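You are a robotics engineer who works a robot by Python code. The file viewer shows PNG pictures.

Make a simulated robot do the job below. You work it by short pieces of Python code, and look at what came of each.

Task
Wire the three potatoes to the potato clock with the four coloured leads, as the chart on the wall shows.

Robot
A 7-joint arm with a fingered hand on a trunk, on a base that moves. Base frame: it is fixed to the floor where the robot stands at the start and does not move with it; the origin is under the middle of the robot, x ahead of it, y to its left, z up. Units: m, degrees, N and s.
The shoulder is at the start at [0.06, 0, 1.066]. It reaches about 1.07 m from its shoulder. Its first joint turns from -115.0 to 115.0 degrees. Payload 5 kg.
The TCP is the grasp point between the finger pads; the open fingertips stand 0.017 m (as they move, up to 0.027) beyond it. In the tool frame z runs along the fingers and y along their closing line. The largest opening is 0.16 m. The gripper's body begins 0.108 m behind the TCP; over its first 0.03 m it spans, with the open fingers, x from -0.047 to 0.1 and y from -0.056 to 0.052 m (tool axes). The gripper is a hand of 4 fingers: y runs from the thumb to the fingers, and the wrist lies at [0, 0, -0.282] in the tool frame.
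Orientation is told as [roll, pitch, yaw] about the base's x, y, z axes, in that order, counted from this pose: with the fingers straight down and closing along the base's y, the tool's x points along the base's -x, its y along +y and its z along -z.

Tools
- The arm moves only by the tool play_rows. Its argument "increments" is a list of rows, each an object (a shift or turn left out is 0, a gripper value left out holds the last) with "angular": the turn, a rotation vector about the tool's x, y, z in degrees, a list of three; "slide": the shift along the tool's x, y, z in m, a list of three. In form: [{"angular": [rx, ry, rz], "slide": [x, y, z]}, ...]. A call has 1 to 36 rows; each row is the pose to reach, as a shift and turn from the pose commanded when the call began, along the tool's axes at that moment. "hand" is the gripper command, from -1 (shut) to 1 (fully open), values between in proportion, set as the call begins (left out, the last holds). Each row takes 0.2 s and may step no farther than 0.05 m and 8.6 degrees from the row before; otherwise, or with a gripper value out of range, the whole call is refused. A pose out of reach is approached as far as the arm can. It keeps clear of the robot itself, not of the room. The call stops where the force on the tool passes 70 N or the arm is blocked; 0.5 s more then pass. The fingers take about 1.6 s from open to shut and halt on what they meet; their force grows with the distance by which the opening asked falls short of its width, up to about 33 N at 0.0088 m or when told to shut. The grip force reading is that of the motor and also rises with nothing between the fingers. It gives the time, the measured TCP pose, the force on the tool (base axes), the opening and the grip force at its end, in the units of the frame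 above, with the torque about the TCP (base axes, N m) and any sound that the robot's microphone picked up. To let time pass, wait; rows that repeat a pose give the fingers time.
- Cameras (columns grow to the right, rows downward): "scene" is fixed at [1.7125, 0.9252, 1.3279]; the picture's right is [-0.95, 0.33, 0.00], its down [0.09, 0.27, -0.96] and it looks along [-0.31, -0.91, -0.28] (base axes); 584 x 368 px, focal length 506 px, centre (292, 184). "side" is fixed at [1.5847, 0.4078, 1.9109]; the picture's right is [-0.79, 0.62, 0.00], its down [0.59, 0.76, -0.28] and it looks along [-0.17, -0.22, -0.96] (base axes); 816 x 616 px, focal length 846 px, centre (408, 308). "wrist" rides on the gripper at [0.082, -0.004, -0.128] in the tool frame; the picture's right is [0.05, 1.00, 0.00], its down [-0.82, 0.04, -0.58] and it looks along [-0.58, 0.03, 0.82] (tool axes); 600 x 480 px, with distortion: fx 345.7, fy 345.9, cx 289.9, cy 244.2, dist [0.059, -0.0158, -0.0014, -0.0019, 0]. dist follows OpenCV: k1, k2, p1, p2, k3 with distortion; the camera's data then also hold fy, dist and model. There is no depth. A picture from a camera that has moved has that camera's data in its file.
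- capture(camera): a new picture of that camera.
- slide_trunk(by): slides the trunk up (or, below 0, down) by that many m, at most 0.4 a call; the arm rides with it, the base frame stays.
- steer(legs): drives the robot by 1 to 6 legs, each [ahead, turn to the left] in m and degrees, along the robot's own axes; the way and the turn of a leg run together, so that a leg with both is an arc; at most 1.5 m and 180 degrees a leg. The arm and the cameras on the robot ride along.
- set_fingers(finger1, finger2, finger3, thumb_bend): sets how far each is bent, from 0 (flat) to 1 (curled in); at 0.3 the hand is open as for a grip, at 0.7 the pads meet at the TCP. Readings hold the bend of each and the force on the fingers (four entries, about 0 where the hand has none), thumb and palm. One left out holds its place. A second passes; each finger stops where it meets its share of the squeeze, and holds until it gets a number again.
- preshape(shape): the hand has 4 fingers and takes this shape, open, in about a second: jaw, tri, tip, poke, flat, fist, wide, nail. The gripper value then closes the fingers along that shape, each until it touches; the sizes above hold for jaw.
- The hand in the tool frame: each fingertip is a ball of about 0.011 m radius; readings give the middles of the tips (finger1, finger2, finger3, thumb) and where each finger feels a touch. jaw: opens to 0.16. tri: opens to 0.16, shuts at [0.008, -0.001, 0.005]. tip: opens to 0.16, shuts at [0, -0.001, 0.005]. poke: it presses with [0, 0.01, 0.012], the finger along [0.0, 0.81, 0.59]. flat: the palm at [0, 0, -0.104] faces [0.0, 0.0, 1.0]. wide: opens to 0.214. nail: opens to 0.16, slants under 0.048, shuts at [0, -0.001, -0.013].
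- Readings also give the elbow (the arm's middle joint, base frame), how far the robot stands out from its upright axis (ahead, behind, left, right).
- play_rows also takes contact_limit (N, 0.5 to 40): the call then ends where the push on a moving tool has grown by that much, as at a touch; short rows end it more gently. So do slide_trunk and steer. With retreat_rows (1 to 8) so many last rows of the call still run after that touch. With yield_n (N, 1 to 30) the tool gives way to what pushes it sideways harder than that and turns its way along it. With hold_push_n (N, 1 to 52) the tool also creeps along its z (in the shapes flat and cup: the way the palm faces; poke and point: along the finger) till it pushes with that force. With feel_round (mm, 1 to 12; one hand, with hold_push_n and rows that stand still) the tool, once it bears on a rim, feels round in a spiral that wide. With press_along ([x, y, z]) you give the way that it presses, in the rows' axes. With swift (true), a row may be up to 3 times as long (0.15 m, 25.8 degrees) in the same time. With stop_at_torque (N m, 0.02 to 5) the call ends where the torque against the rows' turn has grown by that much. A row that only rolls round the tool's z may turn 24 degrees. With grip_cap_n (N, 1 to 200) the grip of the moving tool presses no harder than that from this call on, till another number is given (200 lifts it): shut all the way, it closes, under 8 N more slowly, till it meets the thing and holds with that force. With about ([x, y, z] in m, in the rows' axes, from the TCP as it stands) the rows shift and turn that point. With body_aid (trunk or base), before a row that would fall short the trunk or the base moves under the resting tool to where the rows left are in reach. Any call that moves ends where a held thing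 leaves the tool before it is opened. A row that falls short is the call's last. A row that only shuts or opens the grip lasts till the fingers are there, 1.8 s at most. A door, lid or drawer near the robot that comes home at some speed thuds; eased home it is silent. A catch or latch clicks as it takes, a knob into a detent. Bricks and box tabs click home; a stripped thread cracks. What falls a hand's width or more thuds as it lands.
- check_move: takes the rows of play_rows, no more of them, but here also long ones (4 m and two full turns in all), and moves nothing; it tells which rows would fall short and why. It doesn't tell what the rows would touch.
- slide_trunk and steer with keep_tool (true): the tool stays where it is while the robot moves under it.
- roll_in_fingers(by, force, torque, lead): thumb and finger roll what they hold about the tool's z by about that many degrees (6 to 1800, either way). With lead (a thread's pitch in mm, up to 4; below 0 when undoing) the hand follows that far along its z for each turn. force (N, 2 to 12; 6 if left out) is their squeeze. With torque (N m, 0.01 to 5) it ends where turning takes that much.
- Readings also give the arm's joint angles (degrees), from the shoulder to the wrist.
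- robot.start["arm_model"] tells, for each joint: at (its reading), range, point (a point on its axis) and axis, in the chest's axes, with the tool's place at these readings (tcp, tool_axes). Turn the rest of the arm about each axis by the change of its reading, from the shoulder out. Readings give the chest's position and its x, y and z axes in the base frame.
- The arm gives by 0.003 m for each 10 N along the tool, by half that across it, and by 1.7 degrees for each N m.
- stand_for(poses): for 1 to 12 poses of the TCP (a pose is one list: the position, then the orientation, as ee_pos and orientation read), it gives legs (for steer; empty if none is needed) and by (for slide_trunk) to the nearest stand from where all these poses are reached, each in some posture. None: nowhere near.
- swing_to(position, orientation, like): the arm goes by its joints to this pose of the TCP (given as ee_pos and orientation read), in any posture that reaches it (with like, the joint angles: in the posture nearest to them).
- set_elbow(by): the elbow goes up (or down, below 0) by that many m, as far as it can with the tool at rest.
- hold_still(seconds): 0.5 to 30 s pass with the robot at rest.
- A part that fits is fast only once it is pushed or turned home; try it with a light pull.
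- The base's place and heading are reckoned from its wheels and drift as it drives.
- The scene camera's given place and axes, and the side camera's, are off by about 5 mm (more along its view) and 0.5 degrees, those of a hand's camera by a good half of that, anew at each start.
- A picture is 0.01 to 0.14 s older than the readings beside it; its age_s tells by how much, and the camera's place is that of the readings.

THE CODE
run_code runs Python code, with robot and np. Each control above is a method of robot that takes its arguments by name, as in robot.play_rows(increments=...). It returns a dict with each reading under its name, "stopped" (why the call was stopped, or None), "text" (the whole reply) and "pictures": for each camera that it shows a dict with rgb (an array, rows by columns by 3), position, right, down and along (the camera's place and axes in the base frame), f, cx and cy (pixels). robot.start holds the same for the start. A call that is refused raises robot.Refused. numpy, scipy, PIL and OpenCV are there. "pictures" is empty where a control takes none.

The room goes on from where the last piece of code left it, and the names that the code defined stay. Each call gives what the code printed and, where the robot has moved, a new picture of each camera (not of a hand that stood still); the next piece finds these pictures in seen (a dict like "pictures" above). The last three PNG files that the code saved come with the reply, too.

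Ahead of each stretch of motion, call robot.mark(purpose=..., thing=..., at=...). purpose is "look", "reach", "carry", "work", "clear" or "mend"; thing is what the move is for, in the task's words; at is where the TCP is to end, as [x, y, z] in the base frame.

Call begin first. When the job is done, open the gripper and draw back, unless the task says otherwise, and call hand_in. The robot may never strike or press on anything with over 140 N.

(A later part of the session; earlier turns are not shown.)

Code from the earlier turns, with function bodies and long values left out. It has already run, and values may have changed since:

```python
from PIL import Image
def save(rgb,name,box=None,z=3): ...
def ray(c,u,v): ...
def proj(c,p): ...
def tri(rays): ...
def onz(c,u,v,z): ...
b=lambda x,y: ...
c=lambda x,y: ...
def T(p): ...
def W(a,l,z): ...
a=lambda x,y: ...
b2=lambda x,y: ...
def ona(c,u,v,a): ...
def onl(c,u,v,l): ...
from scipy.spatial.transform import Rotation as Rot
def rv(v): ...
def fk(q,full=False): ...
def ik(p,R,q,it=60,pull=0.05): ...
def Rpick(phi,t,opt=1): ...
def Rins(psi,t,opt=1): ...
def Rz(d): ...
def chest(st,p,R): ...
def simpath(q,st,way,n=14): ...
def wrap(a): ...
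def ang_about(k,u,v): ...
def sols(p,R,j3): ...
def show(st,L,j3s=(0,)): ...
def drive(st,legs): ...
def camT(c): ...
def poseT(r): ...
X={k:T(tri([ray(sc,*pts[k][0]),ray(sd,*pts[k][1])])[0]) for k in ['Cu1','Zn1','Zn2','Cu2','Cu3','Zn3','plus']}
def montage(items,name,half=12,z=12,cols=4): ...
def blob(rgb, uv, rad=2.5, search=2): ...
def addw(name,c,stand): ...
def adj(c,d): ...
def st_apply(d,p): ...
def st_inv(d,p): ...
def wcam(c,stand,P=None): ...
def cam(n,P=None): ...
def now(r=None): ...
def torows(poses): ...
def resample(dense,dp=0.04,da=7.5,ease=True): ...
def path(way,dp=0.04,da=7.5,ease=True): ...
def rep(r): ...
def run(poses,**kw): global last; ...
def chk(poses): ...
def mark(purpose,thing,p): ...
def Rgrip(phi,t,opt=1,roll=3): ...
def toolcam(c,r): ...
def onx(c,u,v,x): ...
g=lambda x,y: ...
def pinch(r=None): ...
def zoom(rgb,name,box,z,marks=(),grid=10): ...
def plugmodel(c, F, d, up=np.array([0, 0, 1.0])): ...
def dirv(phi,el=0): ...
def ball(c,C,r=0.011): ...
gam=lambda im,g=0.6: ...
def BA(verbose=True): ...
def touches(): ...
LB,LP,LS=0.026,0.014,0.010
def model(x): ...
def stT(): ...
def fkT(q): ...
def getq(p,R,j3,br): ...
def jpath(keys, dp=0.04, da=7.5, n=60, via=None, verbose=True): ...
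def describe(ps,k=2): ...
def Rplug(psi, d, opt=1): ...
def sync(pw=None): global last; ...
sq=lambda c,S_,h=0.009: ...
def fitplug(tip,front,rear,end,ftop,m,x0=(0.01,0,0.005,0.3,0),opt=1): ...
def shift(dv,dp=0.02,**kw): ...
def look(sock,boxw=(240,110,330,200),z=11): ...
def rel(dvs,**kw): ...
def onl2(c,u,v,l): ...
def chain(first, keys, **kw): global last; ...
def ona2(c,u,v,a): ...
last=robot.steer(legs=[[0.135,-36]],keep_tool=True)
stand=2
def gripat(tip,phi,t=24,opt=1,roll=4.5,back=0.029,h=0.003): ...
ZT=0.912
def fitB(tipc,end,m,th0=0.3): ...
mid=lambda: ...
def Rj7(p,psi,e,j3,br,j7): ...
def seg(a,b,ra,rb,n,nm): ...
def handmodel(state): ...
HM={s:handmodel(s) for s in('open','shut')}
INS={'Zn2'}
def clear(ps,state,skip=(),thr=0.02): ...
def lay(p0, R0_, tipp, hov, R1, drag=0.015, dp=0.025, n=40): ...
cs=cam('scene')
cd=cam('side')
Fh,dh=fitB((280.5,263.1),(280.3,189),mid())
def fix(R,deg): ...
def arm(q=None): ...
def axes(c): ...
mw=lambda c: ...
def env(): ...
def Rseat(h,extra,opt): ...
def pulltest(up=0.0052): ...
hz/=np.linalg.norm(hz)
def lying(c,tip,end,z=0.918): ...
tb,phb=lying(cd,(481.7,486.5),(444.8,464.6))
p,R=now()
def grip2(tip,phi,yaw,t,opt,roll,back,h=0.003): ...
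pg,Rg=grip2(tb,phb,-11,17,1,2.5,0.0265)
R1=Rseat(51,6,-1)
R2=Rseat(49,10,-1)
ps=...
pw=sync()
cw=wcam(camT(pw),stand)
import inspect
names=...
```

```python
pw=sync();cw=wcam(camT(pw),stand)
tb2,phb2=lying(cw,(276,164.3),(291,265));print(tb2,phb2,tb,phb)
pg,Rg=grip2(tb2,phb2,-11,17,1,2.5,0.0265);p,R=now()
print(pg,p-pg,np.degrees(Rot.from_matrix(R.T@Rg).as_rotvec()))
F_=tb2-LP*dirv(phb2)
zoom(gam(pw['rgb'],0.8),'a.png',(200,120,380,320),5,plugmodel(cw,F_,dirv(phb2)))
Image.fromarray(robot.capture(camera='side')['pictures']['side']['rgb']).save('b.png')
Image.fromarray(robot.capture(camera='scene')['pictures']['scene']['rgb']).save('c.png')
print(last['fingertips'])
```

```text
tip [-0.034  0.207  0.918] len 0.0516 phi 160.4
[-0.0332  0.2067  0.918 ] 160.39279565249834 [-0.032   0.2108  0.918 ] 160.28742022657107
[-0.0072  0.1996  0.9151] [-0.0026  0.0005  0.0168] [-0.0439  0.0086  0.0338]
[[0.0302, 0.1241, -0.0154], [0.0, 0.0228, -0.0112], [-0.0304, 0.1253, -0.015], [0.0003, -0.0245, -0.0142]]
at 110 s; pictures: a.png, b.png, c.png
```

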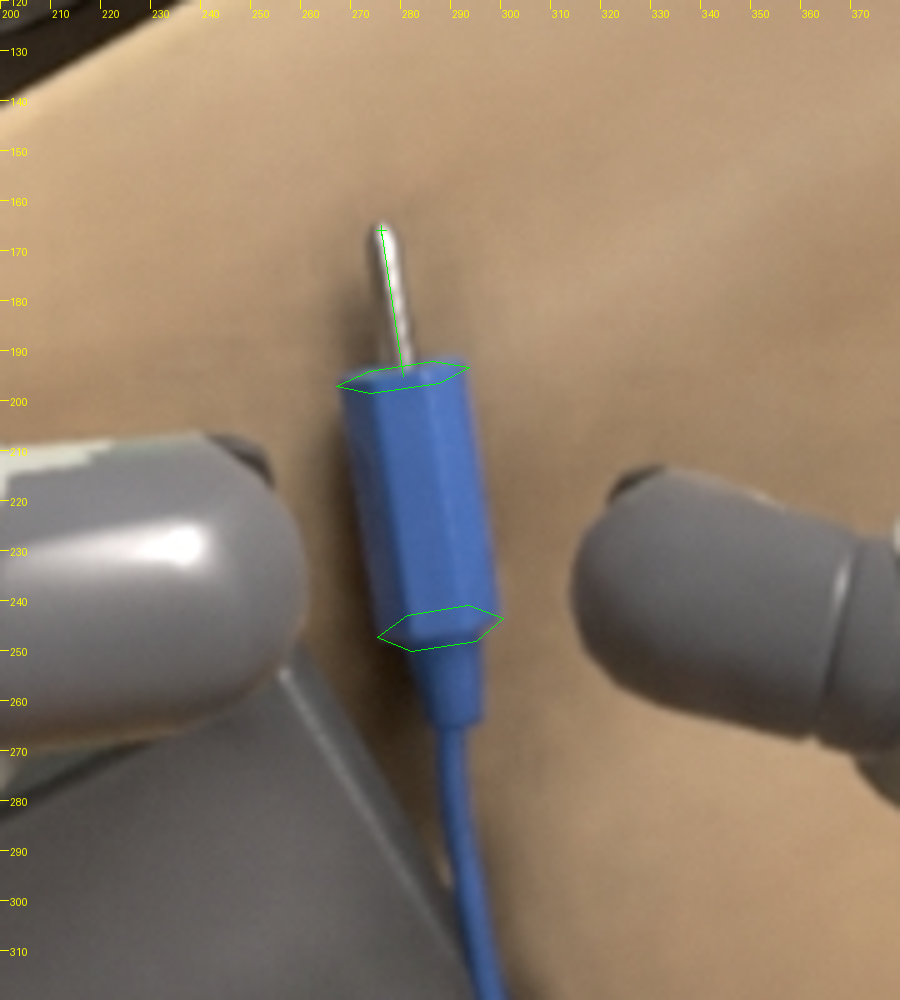

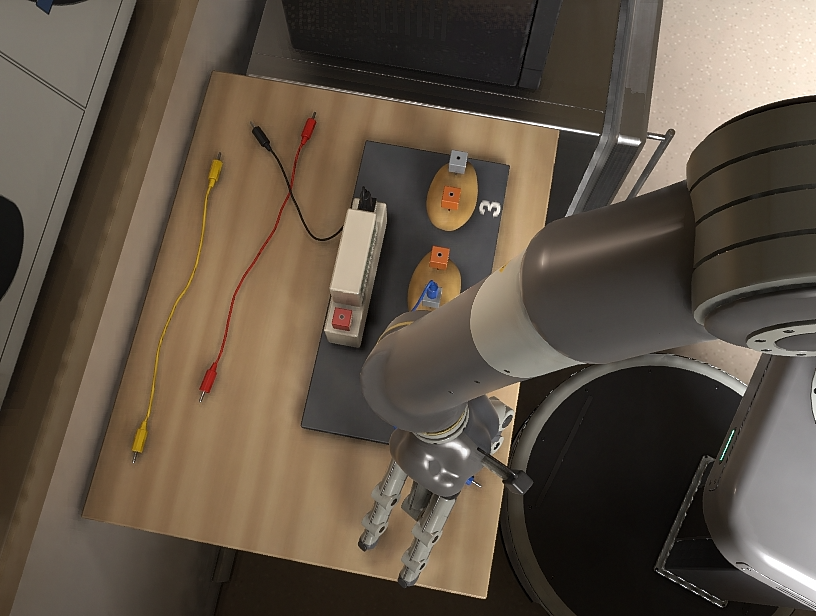

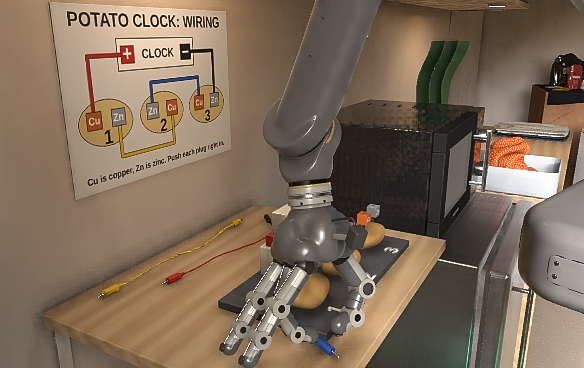

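```python
bc=onz(cw,256.5,255,0.924);print('corner',bc,X['boardFL'])
for back in (0.0265,0.025,0.024):
    pg,Rg=grip2(tb2,phb2,-11,17,1,2.5,back)
    th=pg+Rg@np.array(last['fingertips'][3]);f2=pg+Rg@np.array(last['fingertips'][1])
    print(back,'thumb',th,'f2',f2,'d corner xy',np.linalg.norm((th-bc)[:2])-0.011, 'd3',np.linalg.norm(th-bc)-0.011)
print(HM['open'][2]); print(np.round(HM['open'][0],3),HM['open'][1])
```

```text
corner [-0.0006  0.178   0.924 ] [0.0001 0.1817 0.9242]
0.0265 thumb [-0.0167  0.176   0.9277] f2 [0.0069 0.2171 0.9268] d corner xy 0.005182189017530606 d3 0.0055937537019108245
0.025 thumb [-0.0181  0.1765  0.9277] f2 [0.0055 0.2176 0.9268] d corner xy 0.006535439993702253 d3 0.006915944750230826
0.024 thumb [-0.019   0.1768  0.9277] f2 [0.0046 0.2179 0.9268] d corner xy 0.007450219475347589 d3 0.007812230575056391
['thumb', 'thumb', 'thumb', 'thumb', 'thumb', 'thumb', 'thumb', 'thumb', 'thumb', 'thumb', 'thumb', 'thumb', 'f2', 'f2', 'f2', 'f2', 'f2', 'f2', 'f2', 'f2', 'f2', 'f2', 'f2', 'f2', 'idle', 'idle', 'idle', 'idle', 'idle', 'idle', 'idle', 'idle', 'idle', 'idle', 'idle', 'idle', 'idle', 'idle', 'idle', 'idle', 'idle', 'idle', 'idle', 'idle', 'idle', 'idle', 'idle', 'idle', 'body', 'body', 'cam', 'cam', 'wrist', 'wrist', 'wrist']
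[[ 0.    -0.026 -0.014]
 [ 0.    -0.047 -0.017]
 [ 0.    -0.047 -0.017]
 [ 0.    -0.056 -0.028]
 [ 0.    -0.065 -0.039]
 [ 0.    -0.074 -0.05 ]
 [ 0.    -0.074 -0.05 ]
 [ 0.    -0.066 -0.062]
 [ 0.    -0.058 -0.074]
 [ 0.    -0.051 -0.086]
 [ 0.    -0.043 -0.098]
 [ 0.    -0.035 -0.11 ]
 [ 0.     0.022 -0.012]
 [ 0.     0.044 -0.016]
 [ 0.     0.044 -0.016]
 [ 0.     0.051 -0.027]
 [ 0.     0.058 -0.038]
 [ 0.     0.065 -0.05 ]
 [ 0.     0.065 -0.05 ]
 [ 0.     0.058 -0.062]
 [ 0.     0.051 -0.074]
 [ 0.     0.044 -0.086]
 [ 0.     0.037 -0.098]
 [ 0.     0.03  -0.11 ]
 [ 0.03   0.122 -0.013]
 [ 0.03   0.107 -0.029]
 [ 0.03   0.107 -0.029]
 [ 0.03   0.098 -0.039]
 [ 0.03   0.089 -0.048]
 [ 0.03   0.08  -0.058]
 [ 0.03   0.08  -0.058]
 [ 0.03   0.07  -0.068]
 [ 0.03   0.06  -0.079]
 [ 0.03   0.05  -0.089]
 [ 0.03   0.04  -0.1  ]
 [ 0.03   0.03  -0.11 ]
 [-0.03   0.122 -0.013]
 [-0.03   0.107 -0.029]
 [-0.03   0.107 -0.029]
 [-0.03   0.098 -0.039]
 [-0.03   0.089 -0.048]
 [-0.03   0.08  -0.058]
 [-0.03   0.08  -0.058]
 [-0.03   0.07  -0.068]
 [-0.03   0.06  -0.079]
 [-0.03   0.05  -0.089]
 [-0.03   0.04  -0.1  ]
 [-0.03   0.03  -0.11 ]
 [ 0.     0.    -0.138]
 [-0.048  0.    -0.15 ]
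 [ 0.085 -0.004 -0.125]
 [ 0.06   0.    -0.135]
 [ 0.     0.    -0.2  ]
 [ 0.     0.    -0.245]
 [ 0.     0.    -0.282]] [0.0125 0.0135 0.0135 0.014  0.0145 0.015  0.015  0.0152 0.0154 0.0156
 0.0158 0.016  0.011  0.012  0.012  0.0123 0.0127 0.013  0.013  0.0132
 0.0134 0.0136 0.0138 0.014  0.011  0.012  0.012  0.0123 0.0127 0.013
 0.013  0.0132 0.0134 0.0136 0.0138 0.014  0.011  0.012  0.012  0.0123
 0.0127 0.013  0.013  0.0132 0.0134 0.0136 0.0138 0.014  0.053  0.02
 0.021  0.016  0.04   0.047  0.056 ]
at 110 s; pictures: none, as the robot has not moved
```

```python
pg,Rg=grip2(tb2,phb2,-11,17,1,2.5,0.0265);p,R=now();d=pg-p
mark('reach','blue lead, free plug',pg)
r=rel([d*np.array([0.6,0.6,0.3]),d*np.array([1,1,0.6]),d*np.array([1,1,0.85]),d],contact_limit=2)
pw=sync();print(now()[0]-pg, r['text'][-300:])
zoom(gam(pw['rgb'],0.8),'a.png',(200,120,380,320),5)
```

```text
stop None | p [-0.0045  0.2031  0.9171] | F [-0.0753  0.0658  0.8   ] | w 0.0213 g 0.1 | ff [0.1, 0.1, 0.0, 0.1, 0.0, 0.1] | q [-29.3, 37.8, -4.2, 123.7, -142.1, -39.0, 113.1]
   tips [[0.0302, 0.1241, -0.0154], [0.0, 0.0228, -0.0112], [-0.0304, 0.1253, -0.015], [0.0003, -0.0245, -0.0142]] {"joints allow a turn about the tool's z of": [70.0, -300.0], 'stops so far': '2, the hardest at 73 N'}
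[0.0004 0.0018 0.0016] .0]
trunk travel left (down, up): [-0.874, 0.116]
robot x, y, heading: [1.1199, 0.6286, -66.4]
stands out: [0.504, 0.302, 0.358, 0.345]
chest position: [1.1179, 0.6284, 1.2644]
chest axes: [[0.4019, -0.9157, 0.0], [0.9157, 0.4019, -0.0002], [0.0002, 0.0001, 1.0]]
stops so far: 2, the hardest at 73 N
at 111 s; pictures: scene, wrist, side, a.png
```

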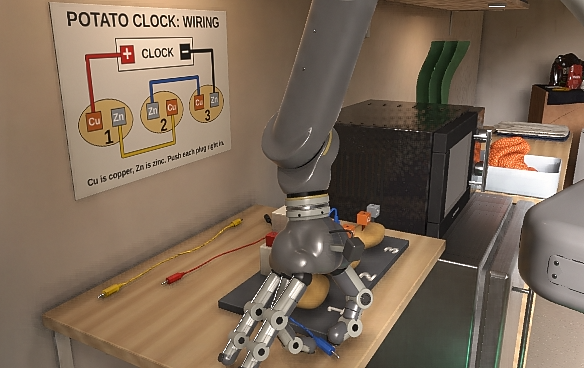

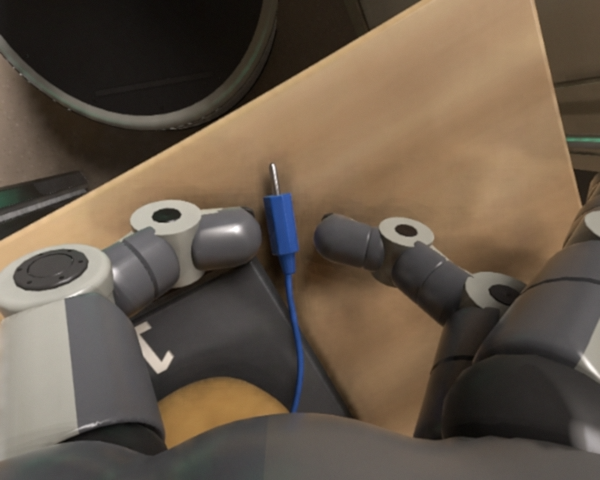

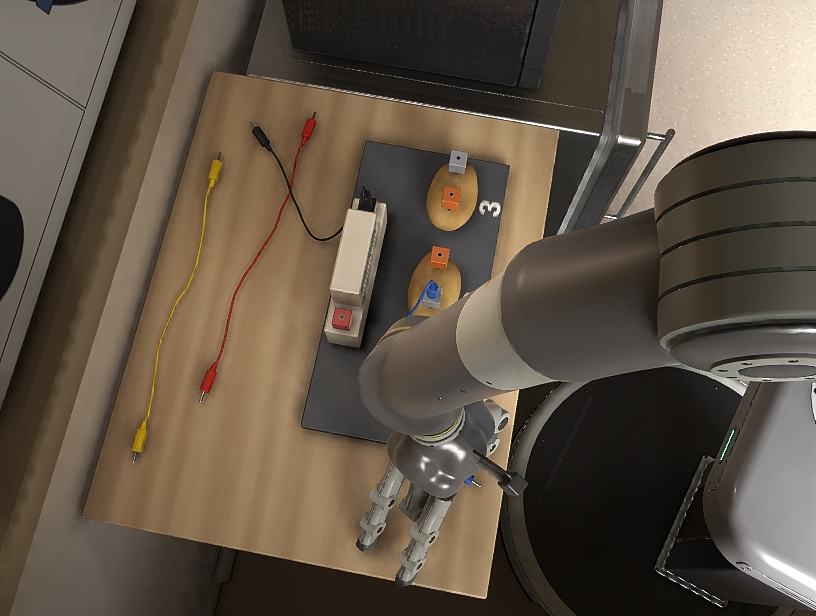

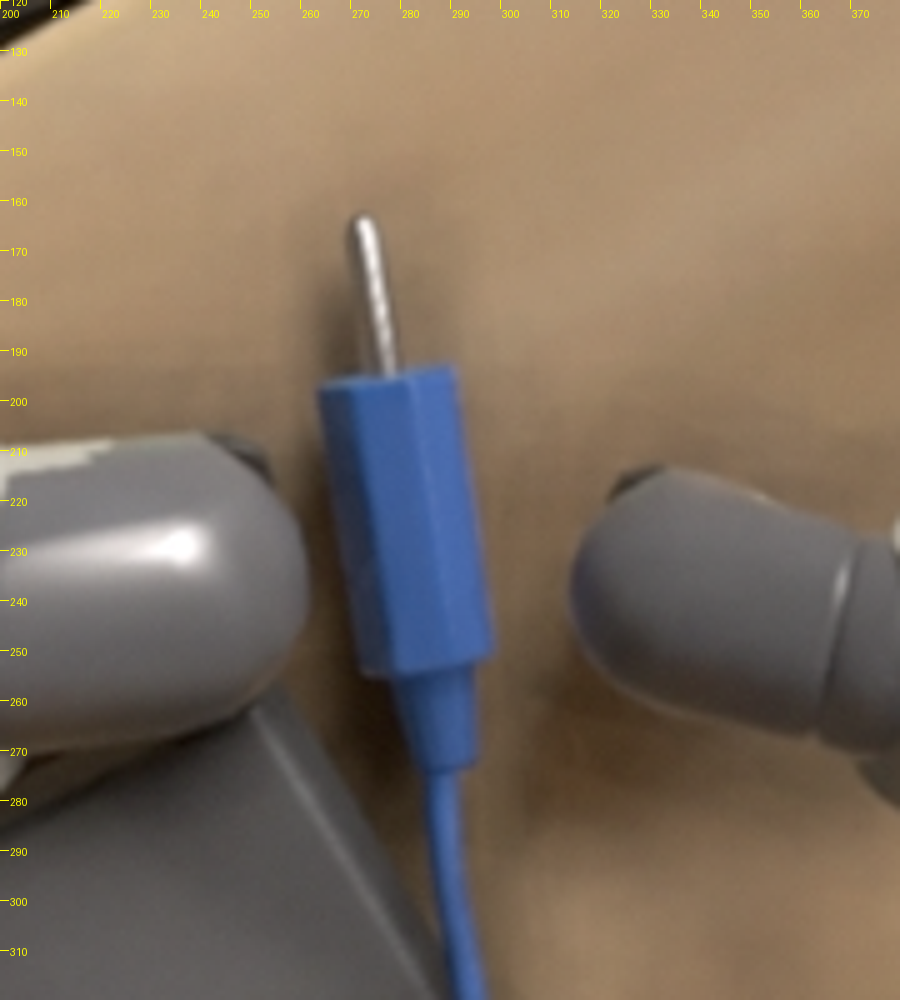

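```python
p,R=now();d=pg-p
r=rel([d+np.array([-0.0003,-0.0003,0])],contact_limit=2);sync();print(now()[0]-pg)
r=rel([(0,0,0.0004)],hand=-1,grip_cap_n=10);pw=sync()
zoom(gam(pw['rgb'],0.8),'a.png',(200,120,380,320),5)
```

```text
stop None | p [-0.0055  0.2016  0.9171] | F [ 0.3758  0.734  -0.1   ] | w 0.0213 g 0.2 | ff [0.0, 0.0, 0.1, 0.0, 0.1, 0.0] | q [-29.1, 37.9, -4.2, 123.9, -142.0, -38.7, 112.7]
   tips [[0.0302, 0.1241, -0.0154], [0.0, 0.0228, -0.0112], [-0.0304, 0.1253, -0.015], [0.0003, -0.0245, -0.0142]] {"joints allow a turn about the tool's z of": [70.0, -300.0], 'stops so far': '2, the hardest at 73 N'}
[-0.0015 -0.0002 -0.0006]
stop None | p [-0.0059  0.2018  0.916 ] | F [0.2157 1.0067 2.    ] | w 0.0053 g 9.7 | ff [0.0, 7.5, 2.6, 0.0, 7.4, 0.0] | q [-28.8, 37.7, -4.0, 124.1, -141.9, -38.5, 112.3]
   tips [[0.0302, 0.111, -0.0039], [-0.0002, 0.0108, -0.0121], [-0.0301, 0.1162, -0.0079], [0.0005, -0.0175, -0.0135]] {'touch': [None, [0.0014, 0.0038, -0.0043], [-0.0335, 0.1163, 0.0013], [0.0043, -0.0086, -0.0039]], "joints allow a turn about the tool's z of": [70.0, -300.0], 'stops so far': '2, the hardest at 73 N'}
at 113 s; pictures: scene, wrist, side, a.png
```

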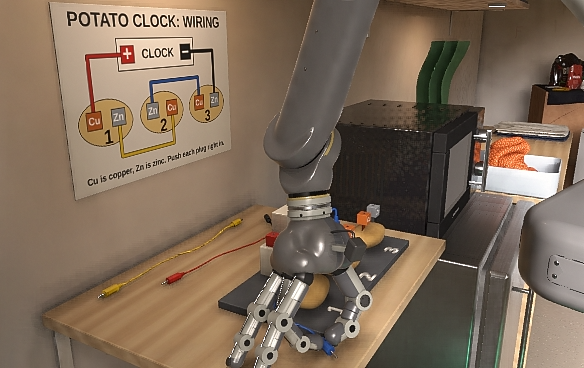

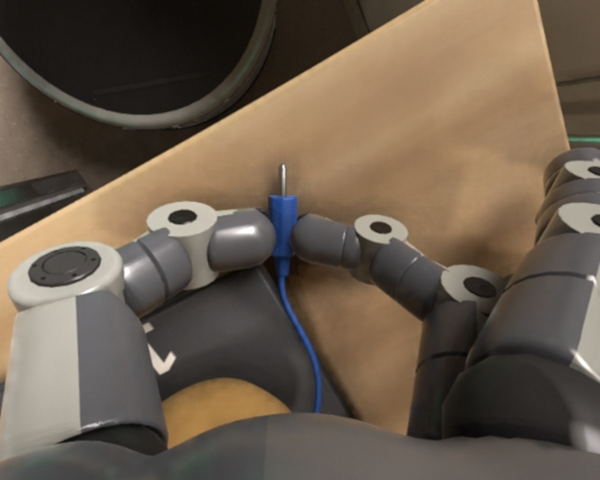

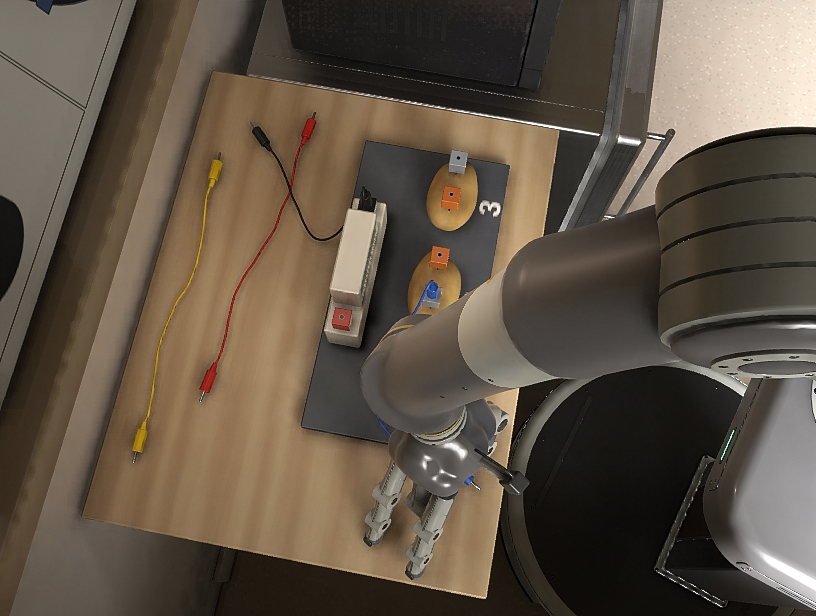

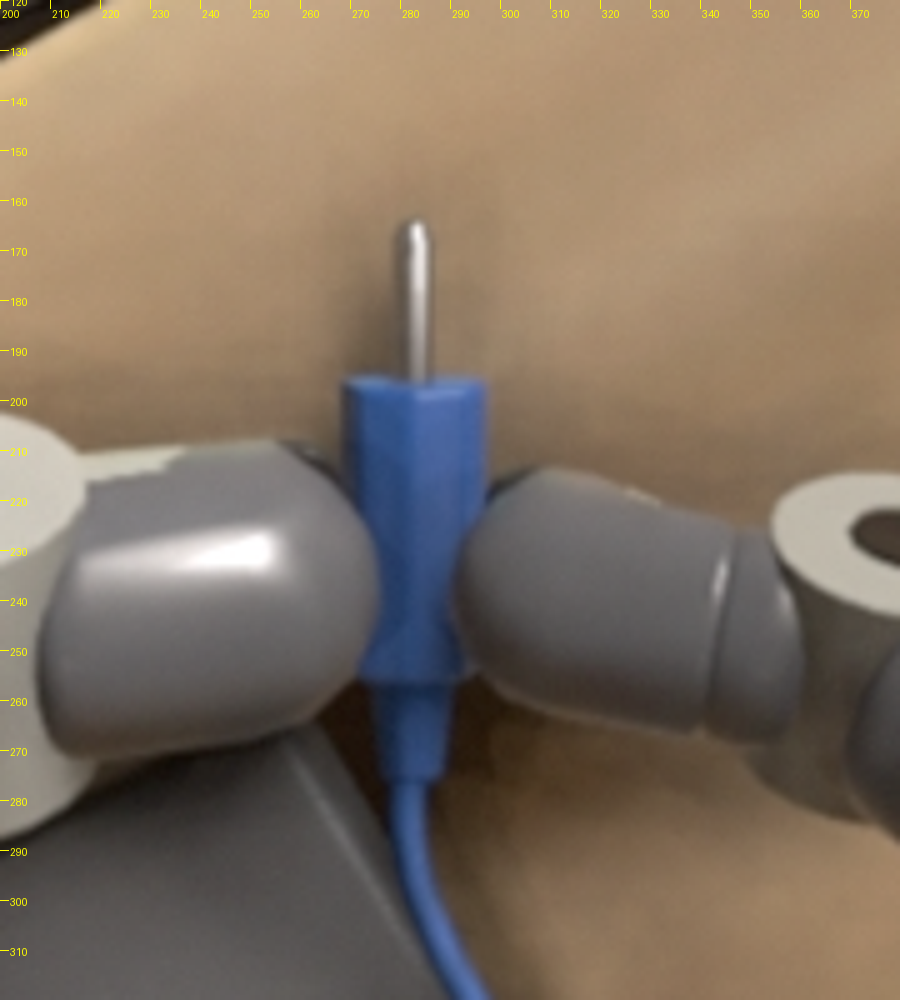

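```python
mark('carry','blue lead, free plug to Cu of potato 3',X['Cu3']+[0,0,0.016])
r=rel([(0,0,z) for z in(0.0007,0.0015,0.003,0.006,0.012,0.019,0.025)]);pw=sync()
zoom(gam(pw['rgb'],0.8),'a.png',(240,130,330,290),6,grid=5);print(last.get('touch'))
```

```text
stop None | p [-0.0061  0.2001  0.9402] | F [-0.1601  0.2727  0.6   ] | w 0.0043 g 4.5 | ff [0.0, 3.7, 0.0, 0.1, 3.5, 0.0] | q [-30.2, 34.5, -5.5, 124.7, -142.2, -41.9, 114.9]
   tips [[0.03, 0.0995, 0.0019], [0.0004, 0.0109, -0.0112], [-0.03, 0.1058, 0.0002], [-0.0001, -0.0168, -0.0141]] {'touch': [None, [0.0001, 0.0037, -0.0031], None, [0.0008, -0.0085, -0.0028]], "joints allow a turn about the tool's z of": [70.0, -300.0], 'stops so far': '2, the hardest at 73 N'}
[None, [0.0001, 0.0037, -0.0031], None, [0.0008, -0.0085, -0.0028]]
at 115 s; pictures: scene, wrist, side, a.png
```

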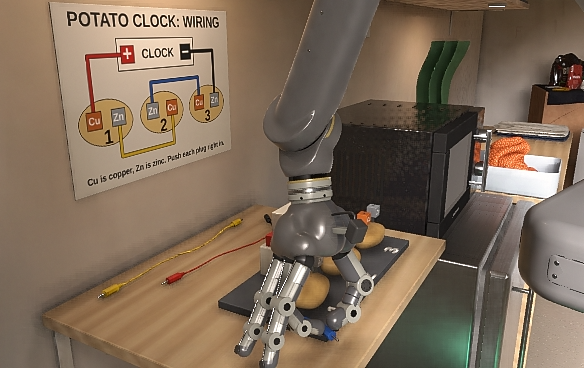

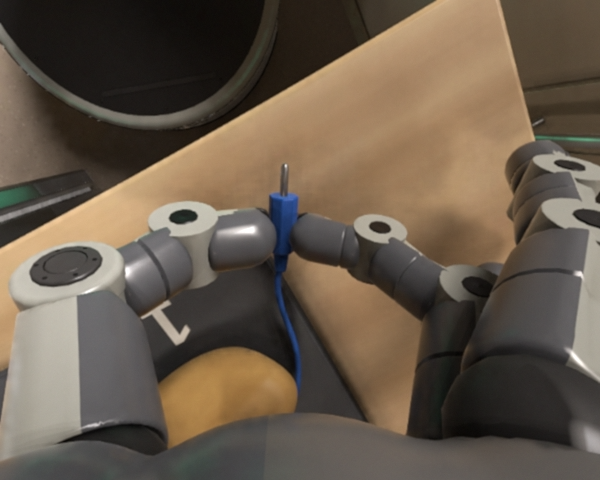

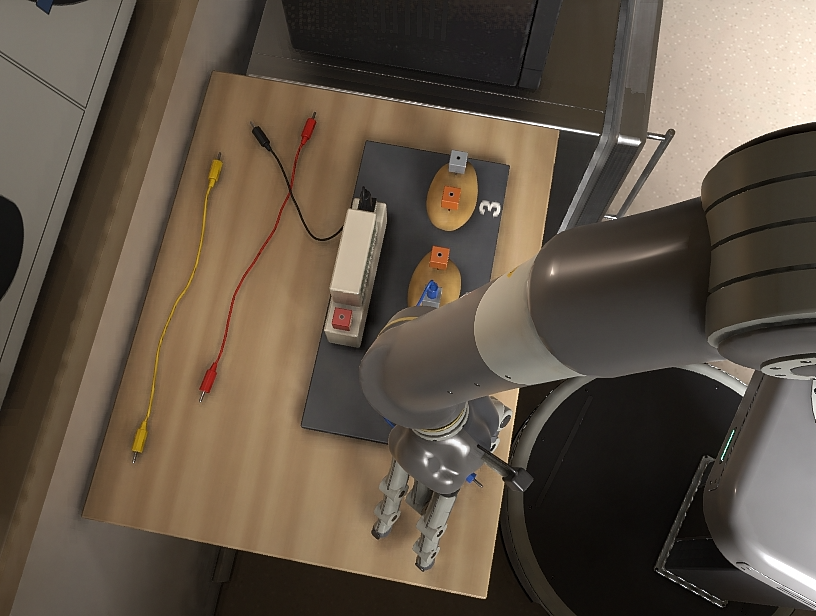

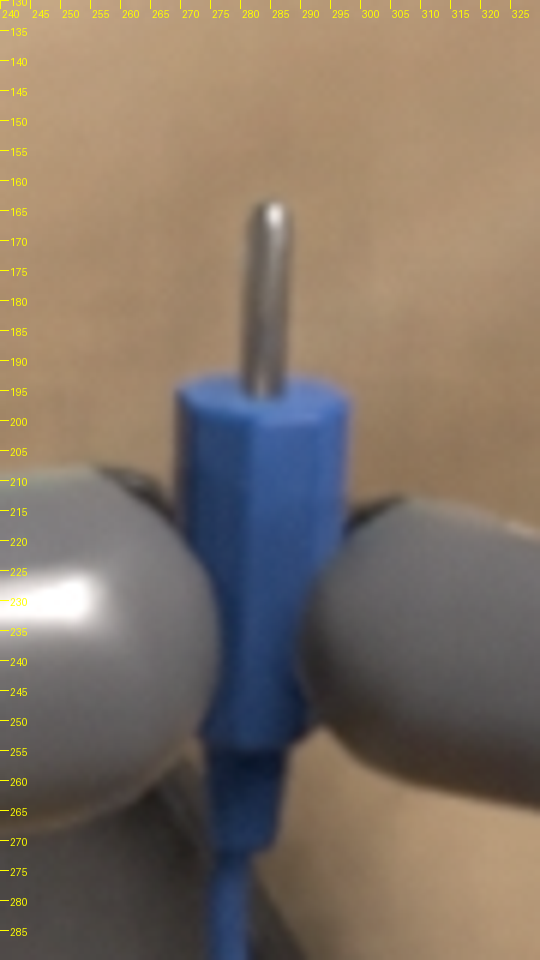

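```python
Fh,dh=fitplug((285,163),(283.7,196.2),255,(280,270.7),200.3,mid(),x0=(0.01,0,0.0,0.1,0))
for h in (15,20,25,30,35):
    Rs_=Rplug(h,dh,1);ps_=X['Cu3']-Rs_@Fh
    print(h,ps_,getq(ps_,Rs_,15,-1).round());clear([(ps_,Rs_)],'shut',skip=('Cu3',));clear([(ps_,Rs_)],'open',skip=('Cu3',))
```

```text
F [ 0.0134 -0.0027 -0.0001] d [ 0.9765 -0.0009  0.2155] theta 12.4 [ 0.1  0.  -0.4  0.8  0.1  0.3 -0.1 -0.   0.9  0.1 -0.7 -0.6]
15 [ 0.0667 -0.1045  1.0132] [ 57.  54.  15. 136. -53. -80. -79.]
clearance mm: {'Zn3': '3 thumb@0', 'Cu2': '5 idle@0', 'potato2': '7 idle@0', 'Zn2plug': '13 idle@0', 'Zn2': '16 idle@0'}
clearance mm: {'Zn3': '3 thumb@0', 'Zn2plug': '20 idle@0'}
20 [ 0.0664 -0.1043  1.0132] [ 57.  54.  15. 132. -61. -78. -75.]
clearance mm: {'Zn3': '3 thumb@0', 'potato2': '10 idle@0', 'Cu2': '12 idle@0', 'Zn2plug': '17 idle@0'}
clearance mm: {'Zn3': '3 thumb@0'}
25 [ 0.0661 -0.1041  1.0132] [ 57.  54.  15. 129. -68. -77. -70.]
clearance mm: {'Zn3': '3 thumb@0', 'potato2': '15 idle@0', 'Cu2': '19 idle@0'}
clearance mm: {'Zn3': '3 thumb@0'}
30 [ 0.0658 -0.104   1.0132] [ 57.  55.  15. 125. -75. -77. -65.]
clearance mm: {'Zn3': '3 thumb@0', 'potato2': '20 idle@0'}
clearance mm: {'Zn3': '3 thumb@0'}
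35 [ 0.0654 -0.1039  1.0132] [ 57.  55.  15. 121. -81. -78. -61.]
clearance mm: {'Zn3': '3 thumb@0'}
clearance mm: {'Zn3': '4 thumb@0'}
at 115 s; pictures: none, as the robot has not moved
```

```python
Rs_=Rplug(27,dh,1);hov=X['Cu3']+[0,0,0.030]-Rs_@(Fh+LP*dh);print(hov)
p,R=now()
ps=chain([(p+[0.004,-0.004,0.07],R)],[(hov,Rs_,12,-1)],via=[(0,0.25,(0.05,0.15,1.11)),(0,0.55,(0.115,0.03,1.16)),(0,0.82,(0.11,-0.075,1.12))])
chk(ps);clear(ps,'shut',thr=0.03);describe(ps,2)
print([round(np.linalg.norm(p_-R_@np.array([0.025,0,0])-X['Zn2']-[0,0,0.036]),2) for p_,R_ in ps])
```

```text
[ 0.066  -0.1041  1.0572]
miss 0.000 qmin [ -29.   13.   -6.  122. -146.  -82.  -63.] qmax [ 54.  46.  12. 130. -68. -51. 124.] end [ 54.  46.  12. 130. -68. -82. -63.]
21 every row is in reach
fingertips at the last pose, as now bent (base frame): [[1.318, 0.211, 1.029], [1.28, 0.131, 1.061], [1.331, 0.212, 1.088], [1.267, 0.106, 1.062]]
clearance mm: {'table': '20 idle@0'}
[-0.008  0.198  0.952] z [-0.23  0.18 -0.96] x [-0.83  0.48  0.29] low idle 0.938 cam 1.085
[-0.003  0.194  1.015] z [-0.22  0.2  -0.96] x [-0.84  0.46  0.29] low idle 1.002 cam 1.146
[0.02  0.179 1.063] z [-0.11  0.34 -0.94] x [-0.92  0.31  0.22] low idle 1.076 cam 1.186
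[0.044 0.157 1.102] z [ 0.01  0.45 -0.89] x [-0.98  0.18  0.08] low idle 1.137 cam 1.207
[0.071 0.124 1.129] z [ 0.13  0.53 -0.84] x [-0.99  0.07 -0.11] low idle 1.174 cam 1.209
[0.1   0.078 1.151] z [ 0.27  0.59 -0.76] x [-0.94 -0.   -0.33] low idle 1.190 cam 1.200
[0.115 0.029 1.16 ] z [ 0.4   0.62 -0.67] x [-0.83 -0.05 -0.55] low idle 1.187 cam 1.178
[ 0.114 -0.024  1.149] z [ 0.54  0.63 -0.56] x [-0.67 -0.07 -0.74] low idle 1.157 cam 1.135
[ 0.111 -0.069  1.125] z [ 0.67  0.6  -0.43] x [-0.47 -0.09 -0.88] low idle 1.112 cam 1.083
[ 0.089 -0.096  1.086] z [ 0.8   0.52 -0.29] x [-0.27 -0.11 -0.96] low idle 1.053 cam 1.022
[ 0.066 -0.104  1.057] z [ 0.87  0.44 -0.22] x [-0.19 -0.1  -0.98] low idle 1.017 cam 0.983
[np.float64(0.2), np.float64(0.19), np.float64(0.17), np.float64(0.16), np.float64(0.16), np.float64(0.15), np.float64(0.15), np.float64(0.15), np.float64(0.15), np.float64(0.15), np.float64(0.15), np.float64(0.15), np.float64(0.16), np.float64(0.15), np.float64(0.15), np.float64(0.15), np.float64(0.15), np.float64(0.15), np.float64(0.14), np.float64(0.13), np.float64(0.13)]
at 115 s; pictures: scene, wrist, side
```

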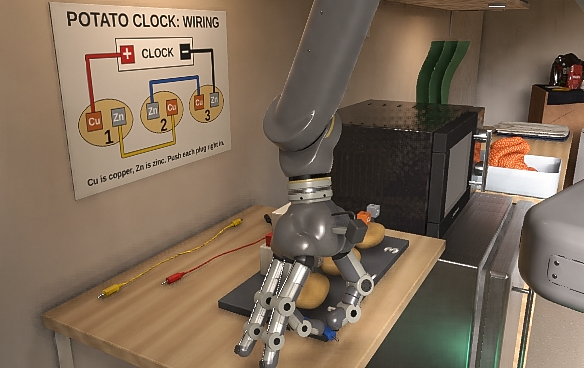

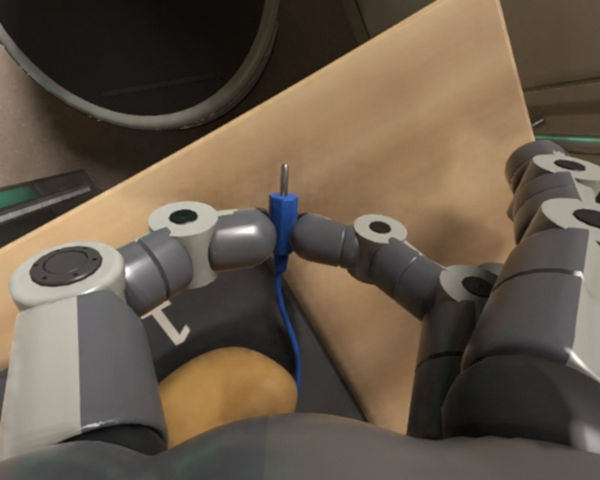

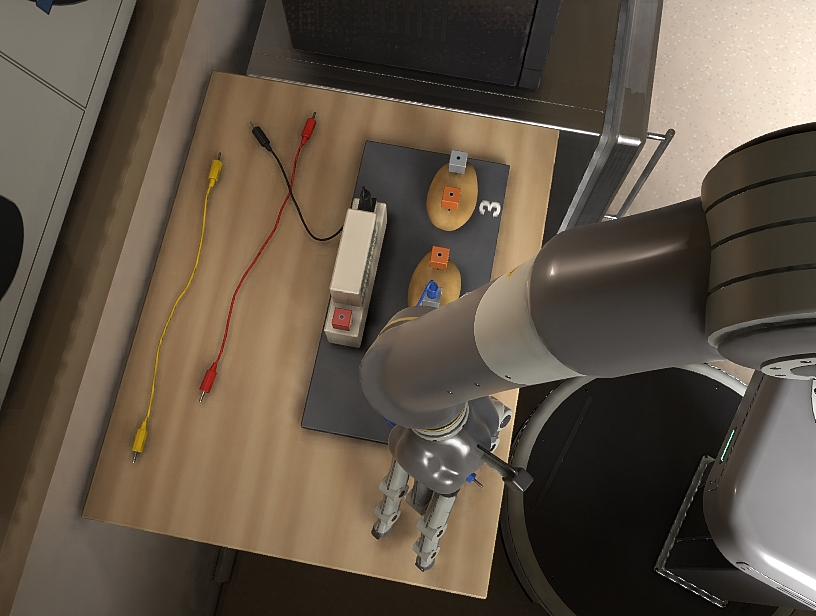

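```python
ps=chain([(p+[0.004,-0.004,0.07],R)],[(hov,Rs_,12,-1)],via=[(0,0.25,(0.055,0.15,1.125)),(0,0.55,(0.118,0.03,1.185)),(0,0.82,(0.112,-0.075,1.13))])
r=robot.check_move(increments=torows(ps));print(r['text'][:100]);clear(ps,'shut',thr=0.03)
assert 'every row' in r['text']
run(ps,hand=-1,grip_cap_n=200)
pw,psn=look('Cu3');zoom(gam(pw['rgb'],0.8),'c.png',(240,130,330,290),6,grid=5);print(last.get('touch'))
```

```text
miss 0.000 qmin [ -29.   11.   -6.  122. -146.  -82.  -63.] qmax [ 54.  46.  12. 130. -68. -51. 124.] end [ 54.  46.  12. 130. -68. -82. -63.]
every row is in reach
fingertips at the last pose, as now bent (base frame): [[1.318, 0.211, 1.029],
clearance mm: {'table': '20 idle@0'}
stop None | p [ 0.0711 -0.1019  1.0578] | F [-0.5176  0.3195 -0.2   ] | w 0.0006 g 14.8 | ff [0.1, 21.8, 0.0, 0.1, 22.7, 0.1] | q [35.4, 45.6, -6.0, 130.3, -55.2, -97.5, -55.3]
   tips [[0.0303, 0.0923, 0.0052], [0.0004, 0.0109, -0.0112], [-0.0299, 0.0948, 0.0057], [-0.0005, -0.0175, -0.0131]] {'touch': [None, [-0.0013, 0.0038, -0.0026], None, [0.0012, -0.0086, -0.0011]], "joints allow a turn about the tool's z of": [240.0, -170.0], 'stops so far': '2, the hardest at 73 N'}
tip-socket [0.0067 0.0004 0.0317] axis [-0.004   0.0055 -1.    ] hole px [296.0973  77.1555] [364.2503 213.0542]
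[None, [-0.0013, 0.0038, -0.0026], None, [0.0012, -0.0086, -0.0011]]
at 120 s; pictures: scene, wrist, side, a.png, b.png, c.png
```

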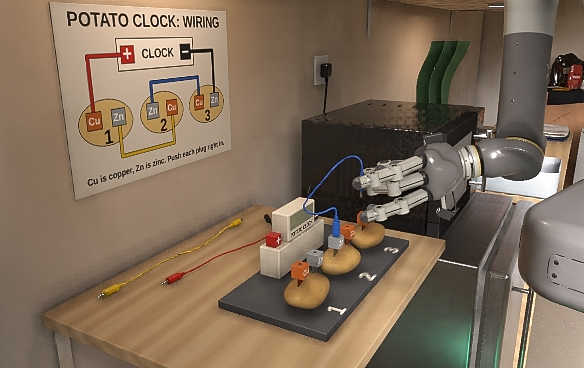

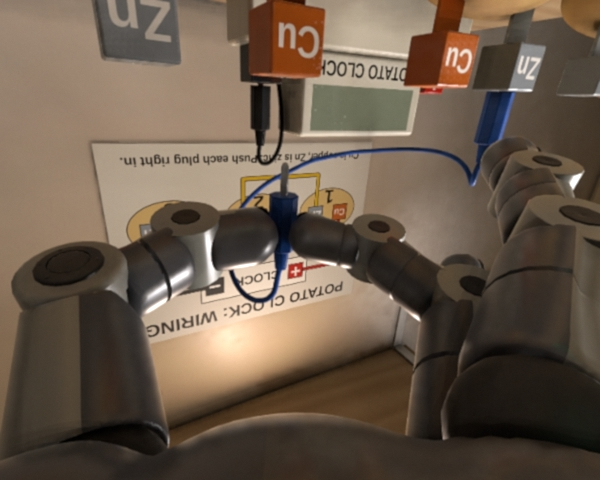

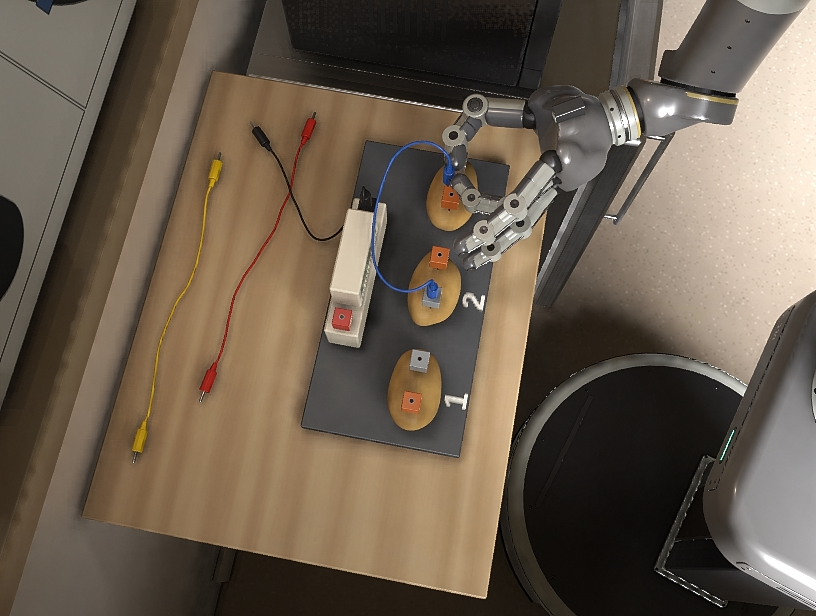

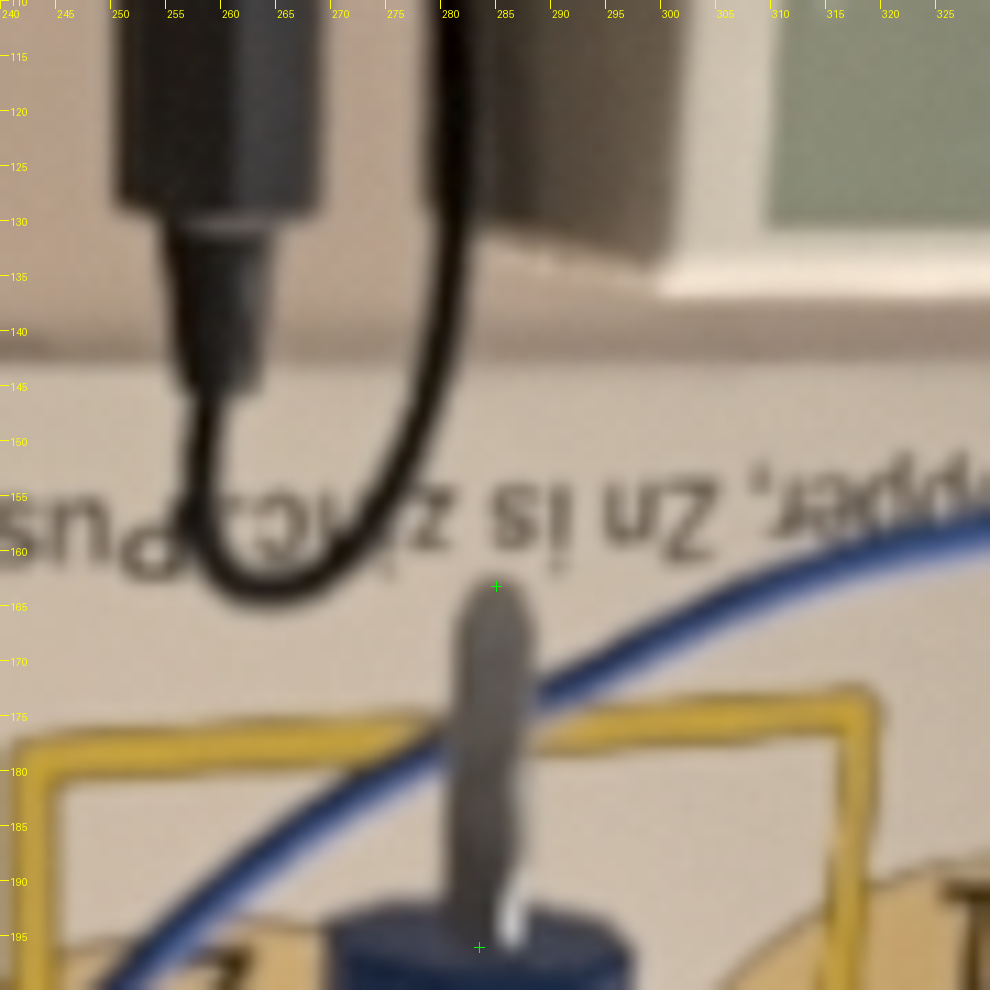

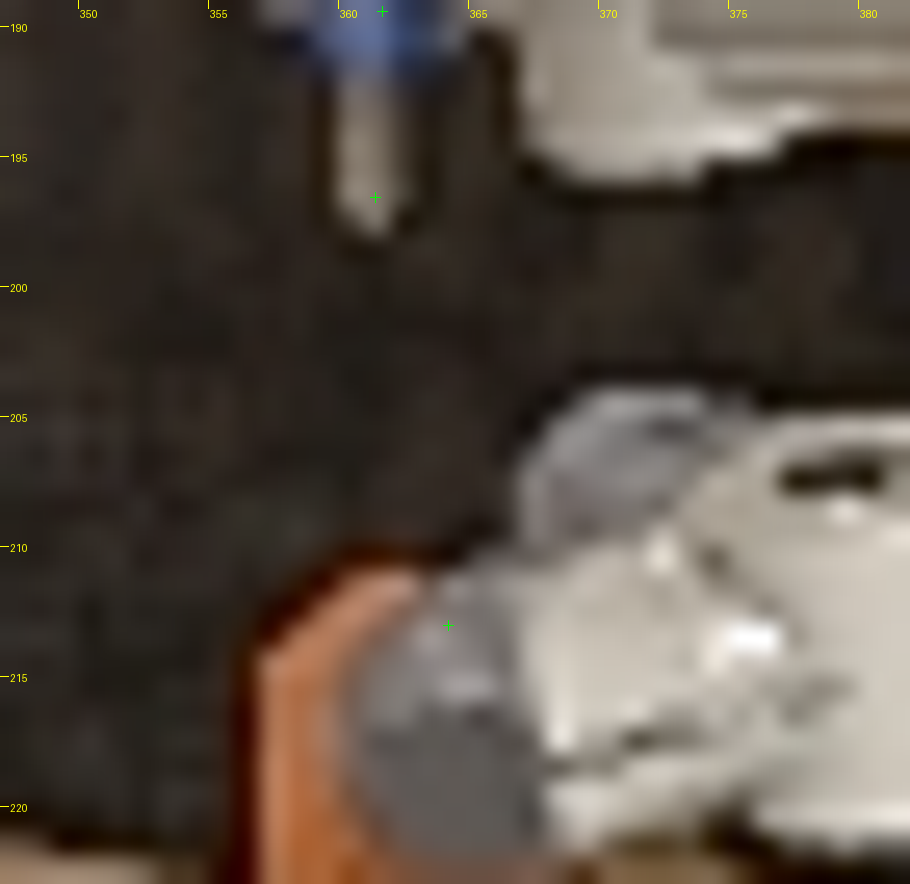

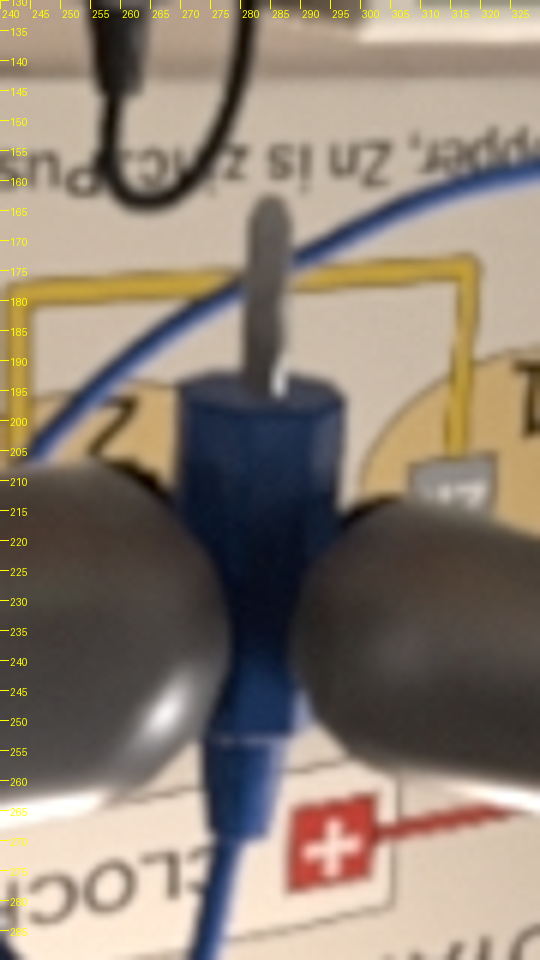

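```python
Fh,dh=fitplug((285,162.5),(283.5,195.5),253.2,(279.7,269.8),199.3,mid(),x0=(0.01,0,0.0,0.2,0))
p,R=now();cw=wcam(camT(pw),stand)
def cube(c,S_,h=0.009,H=0.019): 
    o=[sq(c,S_,h),sq(c,S_-[0,0,H],h)]
    return o
zoom(gam(pw['rgb'],0.8),'a.png',(235,0,345,100),9,cube(cw,X['Cu3'])+[proj(cw,X['Cu3'])],5)
zoom(gam(pw['rgb'],0.8),'b.png',(395,15,555,110),7,cube(cw,X['Cu2'])+cube(cw,X['Zn2']),5)
psd=robot.capture(camera='side')['pictures']['side']
u,v=proj(cd,X['Cu3']).astype(int)
zoom(gam(psd['rgb'],0.8),'c.png',(u-25,v-35,u+25,v+15),18,[sq(cd,X['Cu3']),proj(cd,X['Cu3']),proj(cd,p+R@(Fh+LP*dh)),proj(cd,p+R@Fh),proj(cd,p+R@(Fh-(LB+LS)*dh))],5)
t_,e=tri([ray(cw,285,162.5),ray(cs,361.2,198.1)]);print(t_-X['Cu3'],e,R.T@(t_-p),Fh+LP*dh)
```

```text
F [ 0.0131 -0.0028  0.0014] d [0.9736 0.002  0.2284] theta 13.2 [ 0.1 -0.2 -0.5  0.2  0.1  0.2  0.  -0.2  1.5  0.1 -0.7 -0.7]
[0.0068 0.0008 0.0302] [0.0012768105437070887, 0.0012768105437069416] [ 0.0285 -0.0024  0.0035] [ 0.0267 -0.0027  0.0046]
at 120 s; pictures: a.png, b.png, c.png
```

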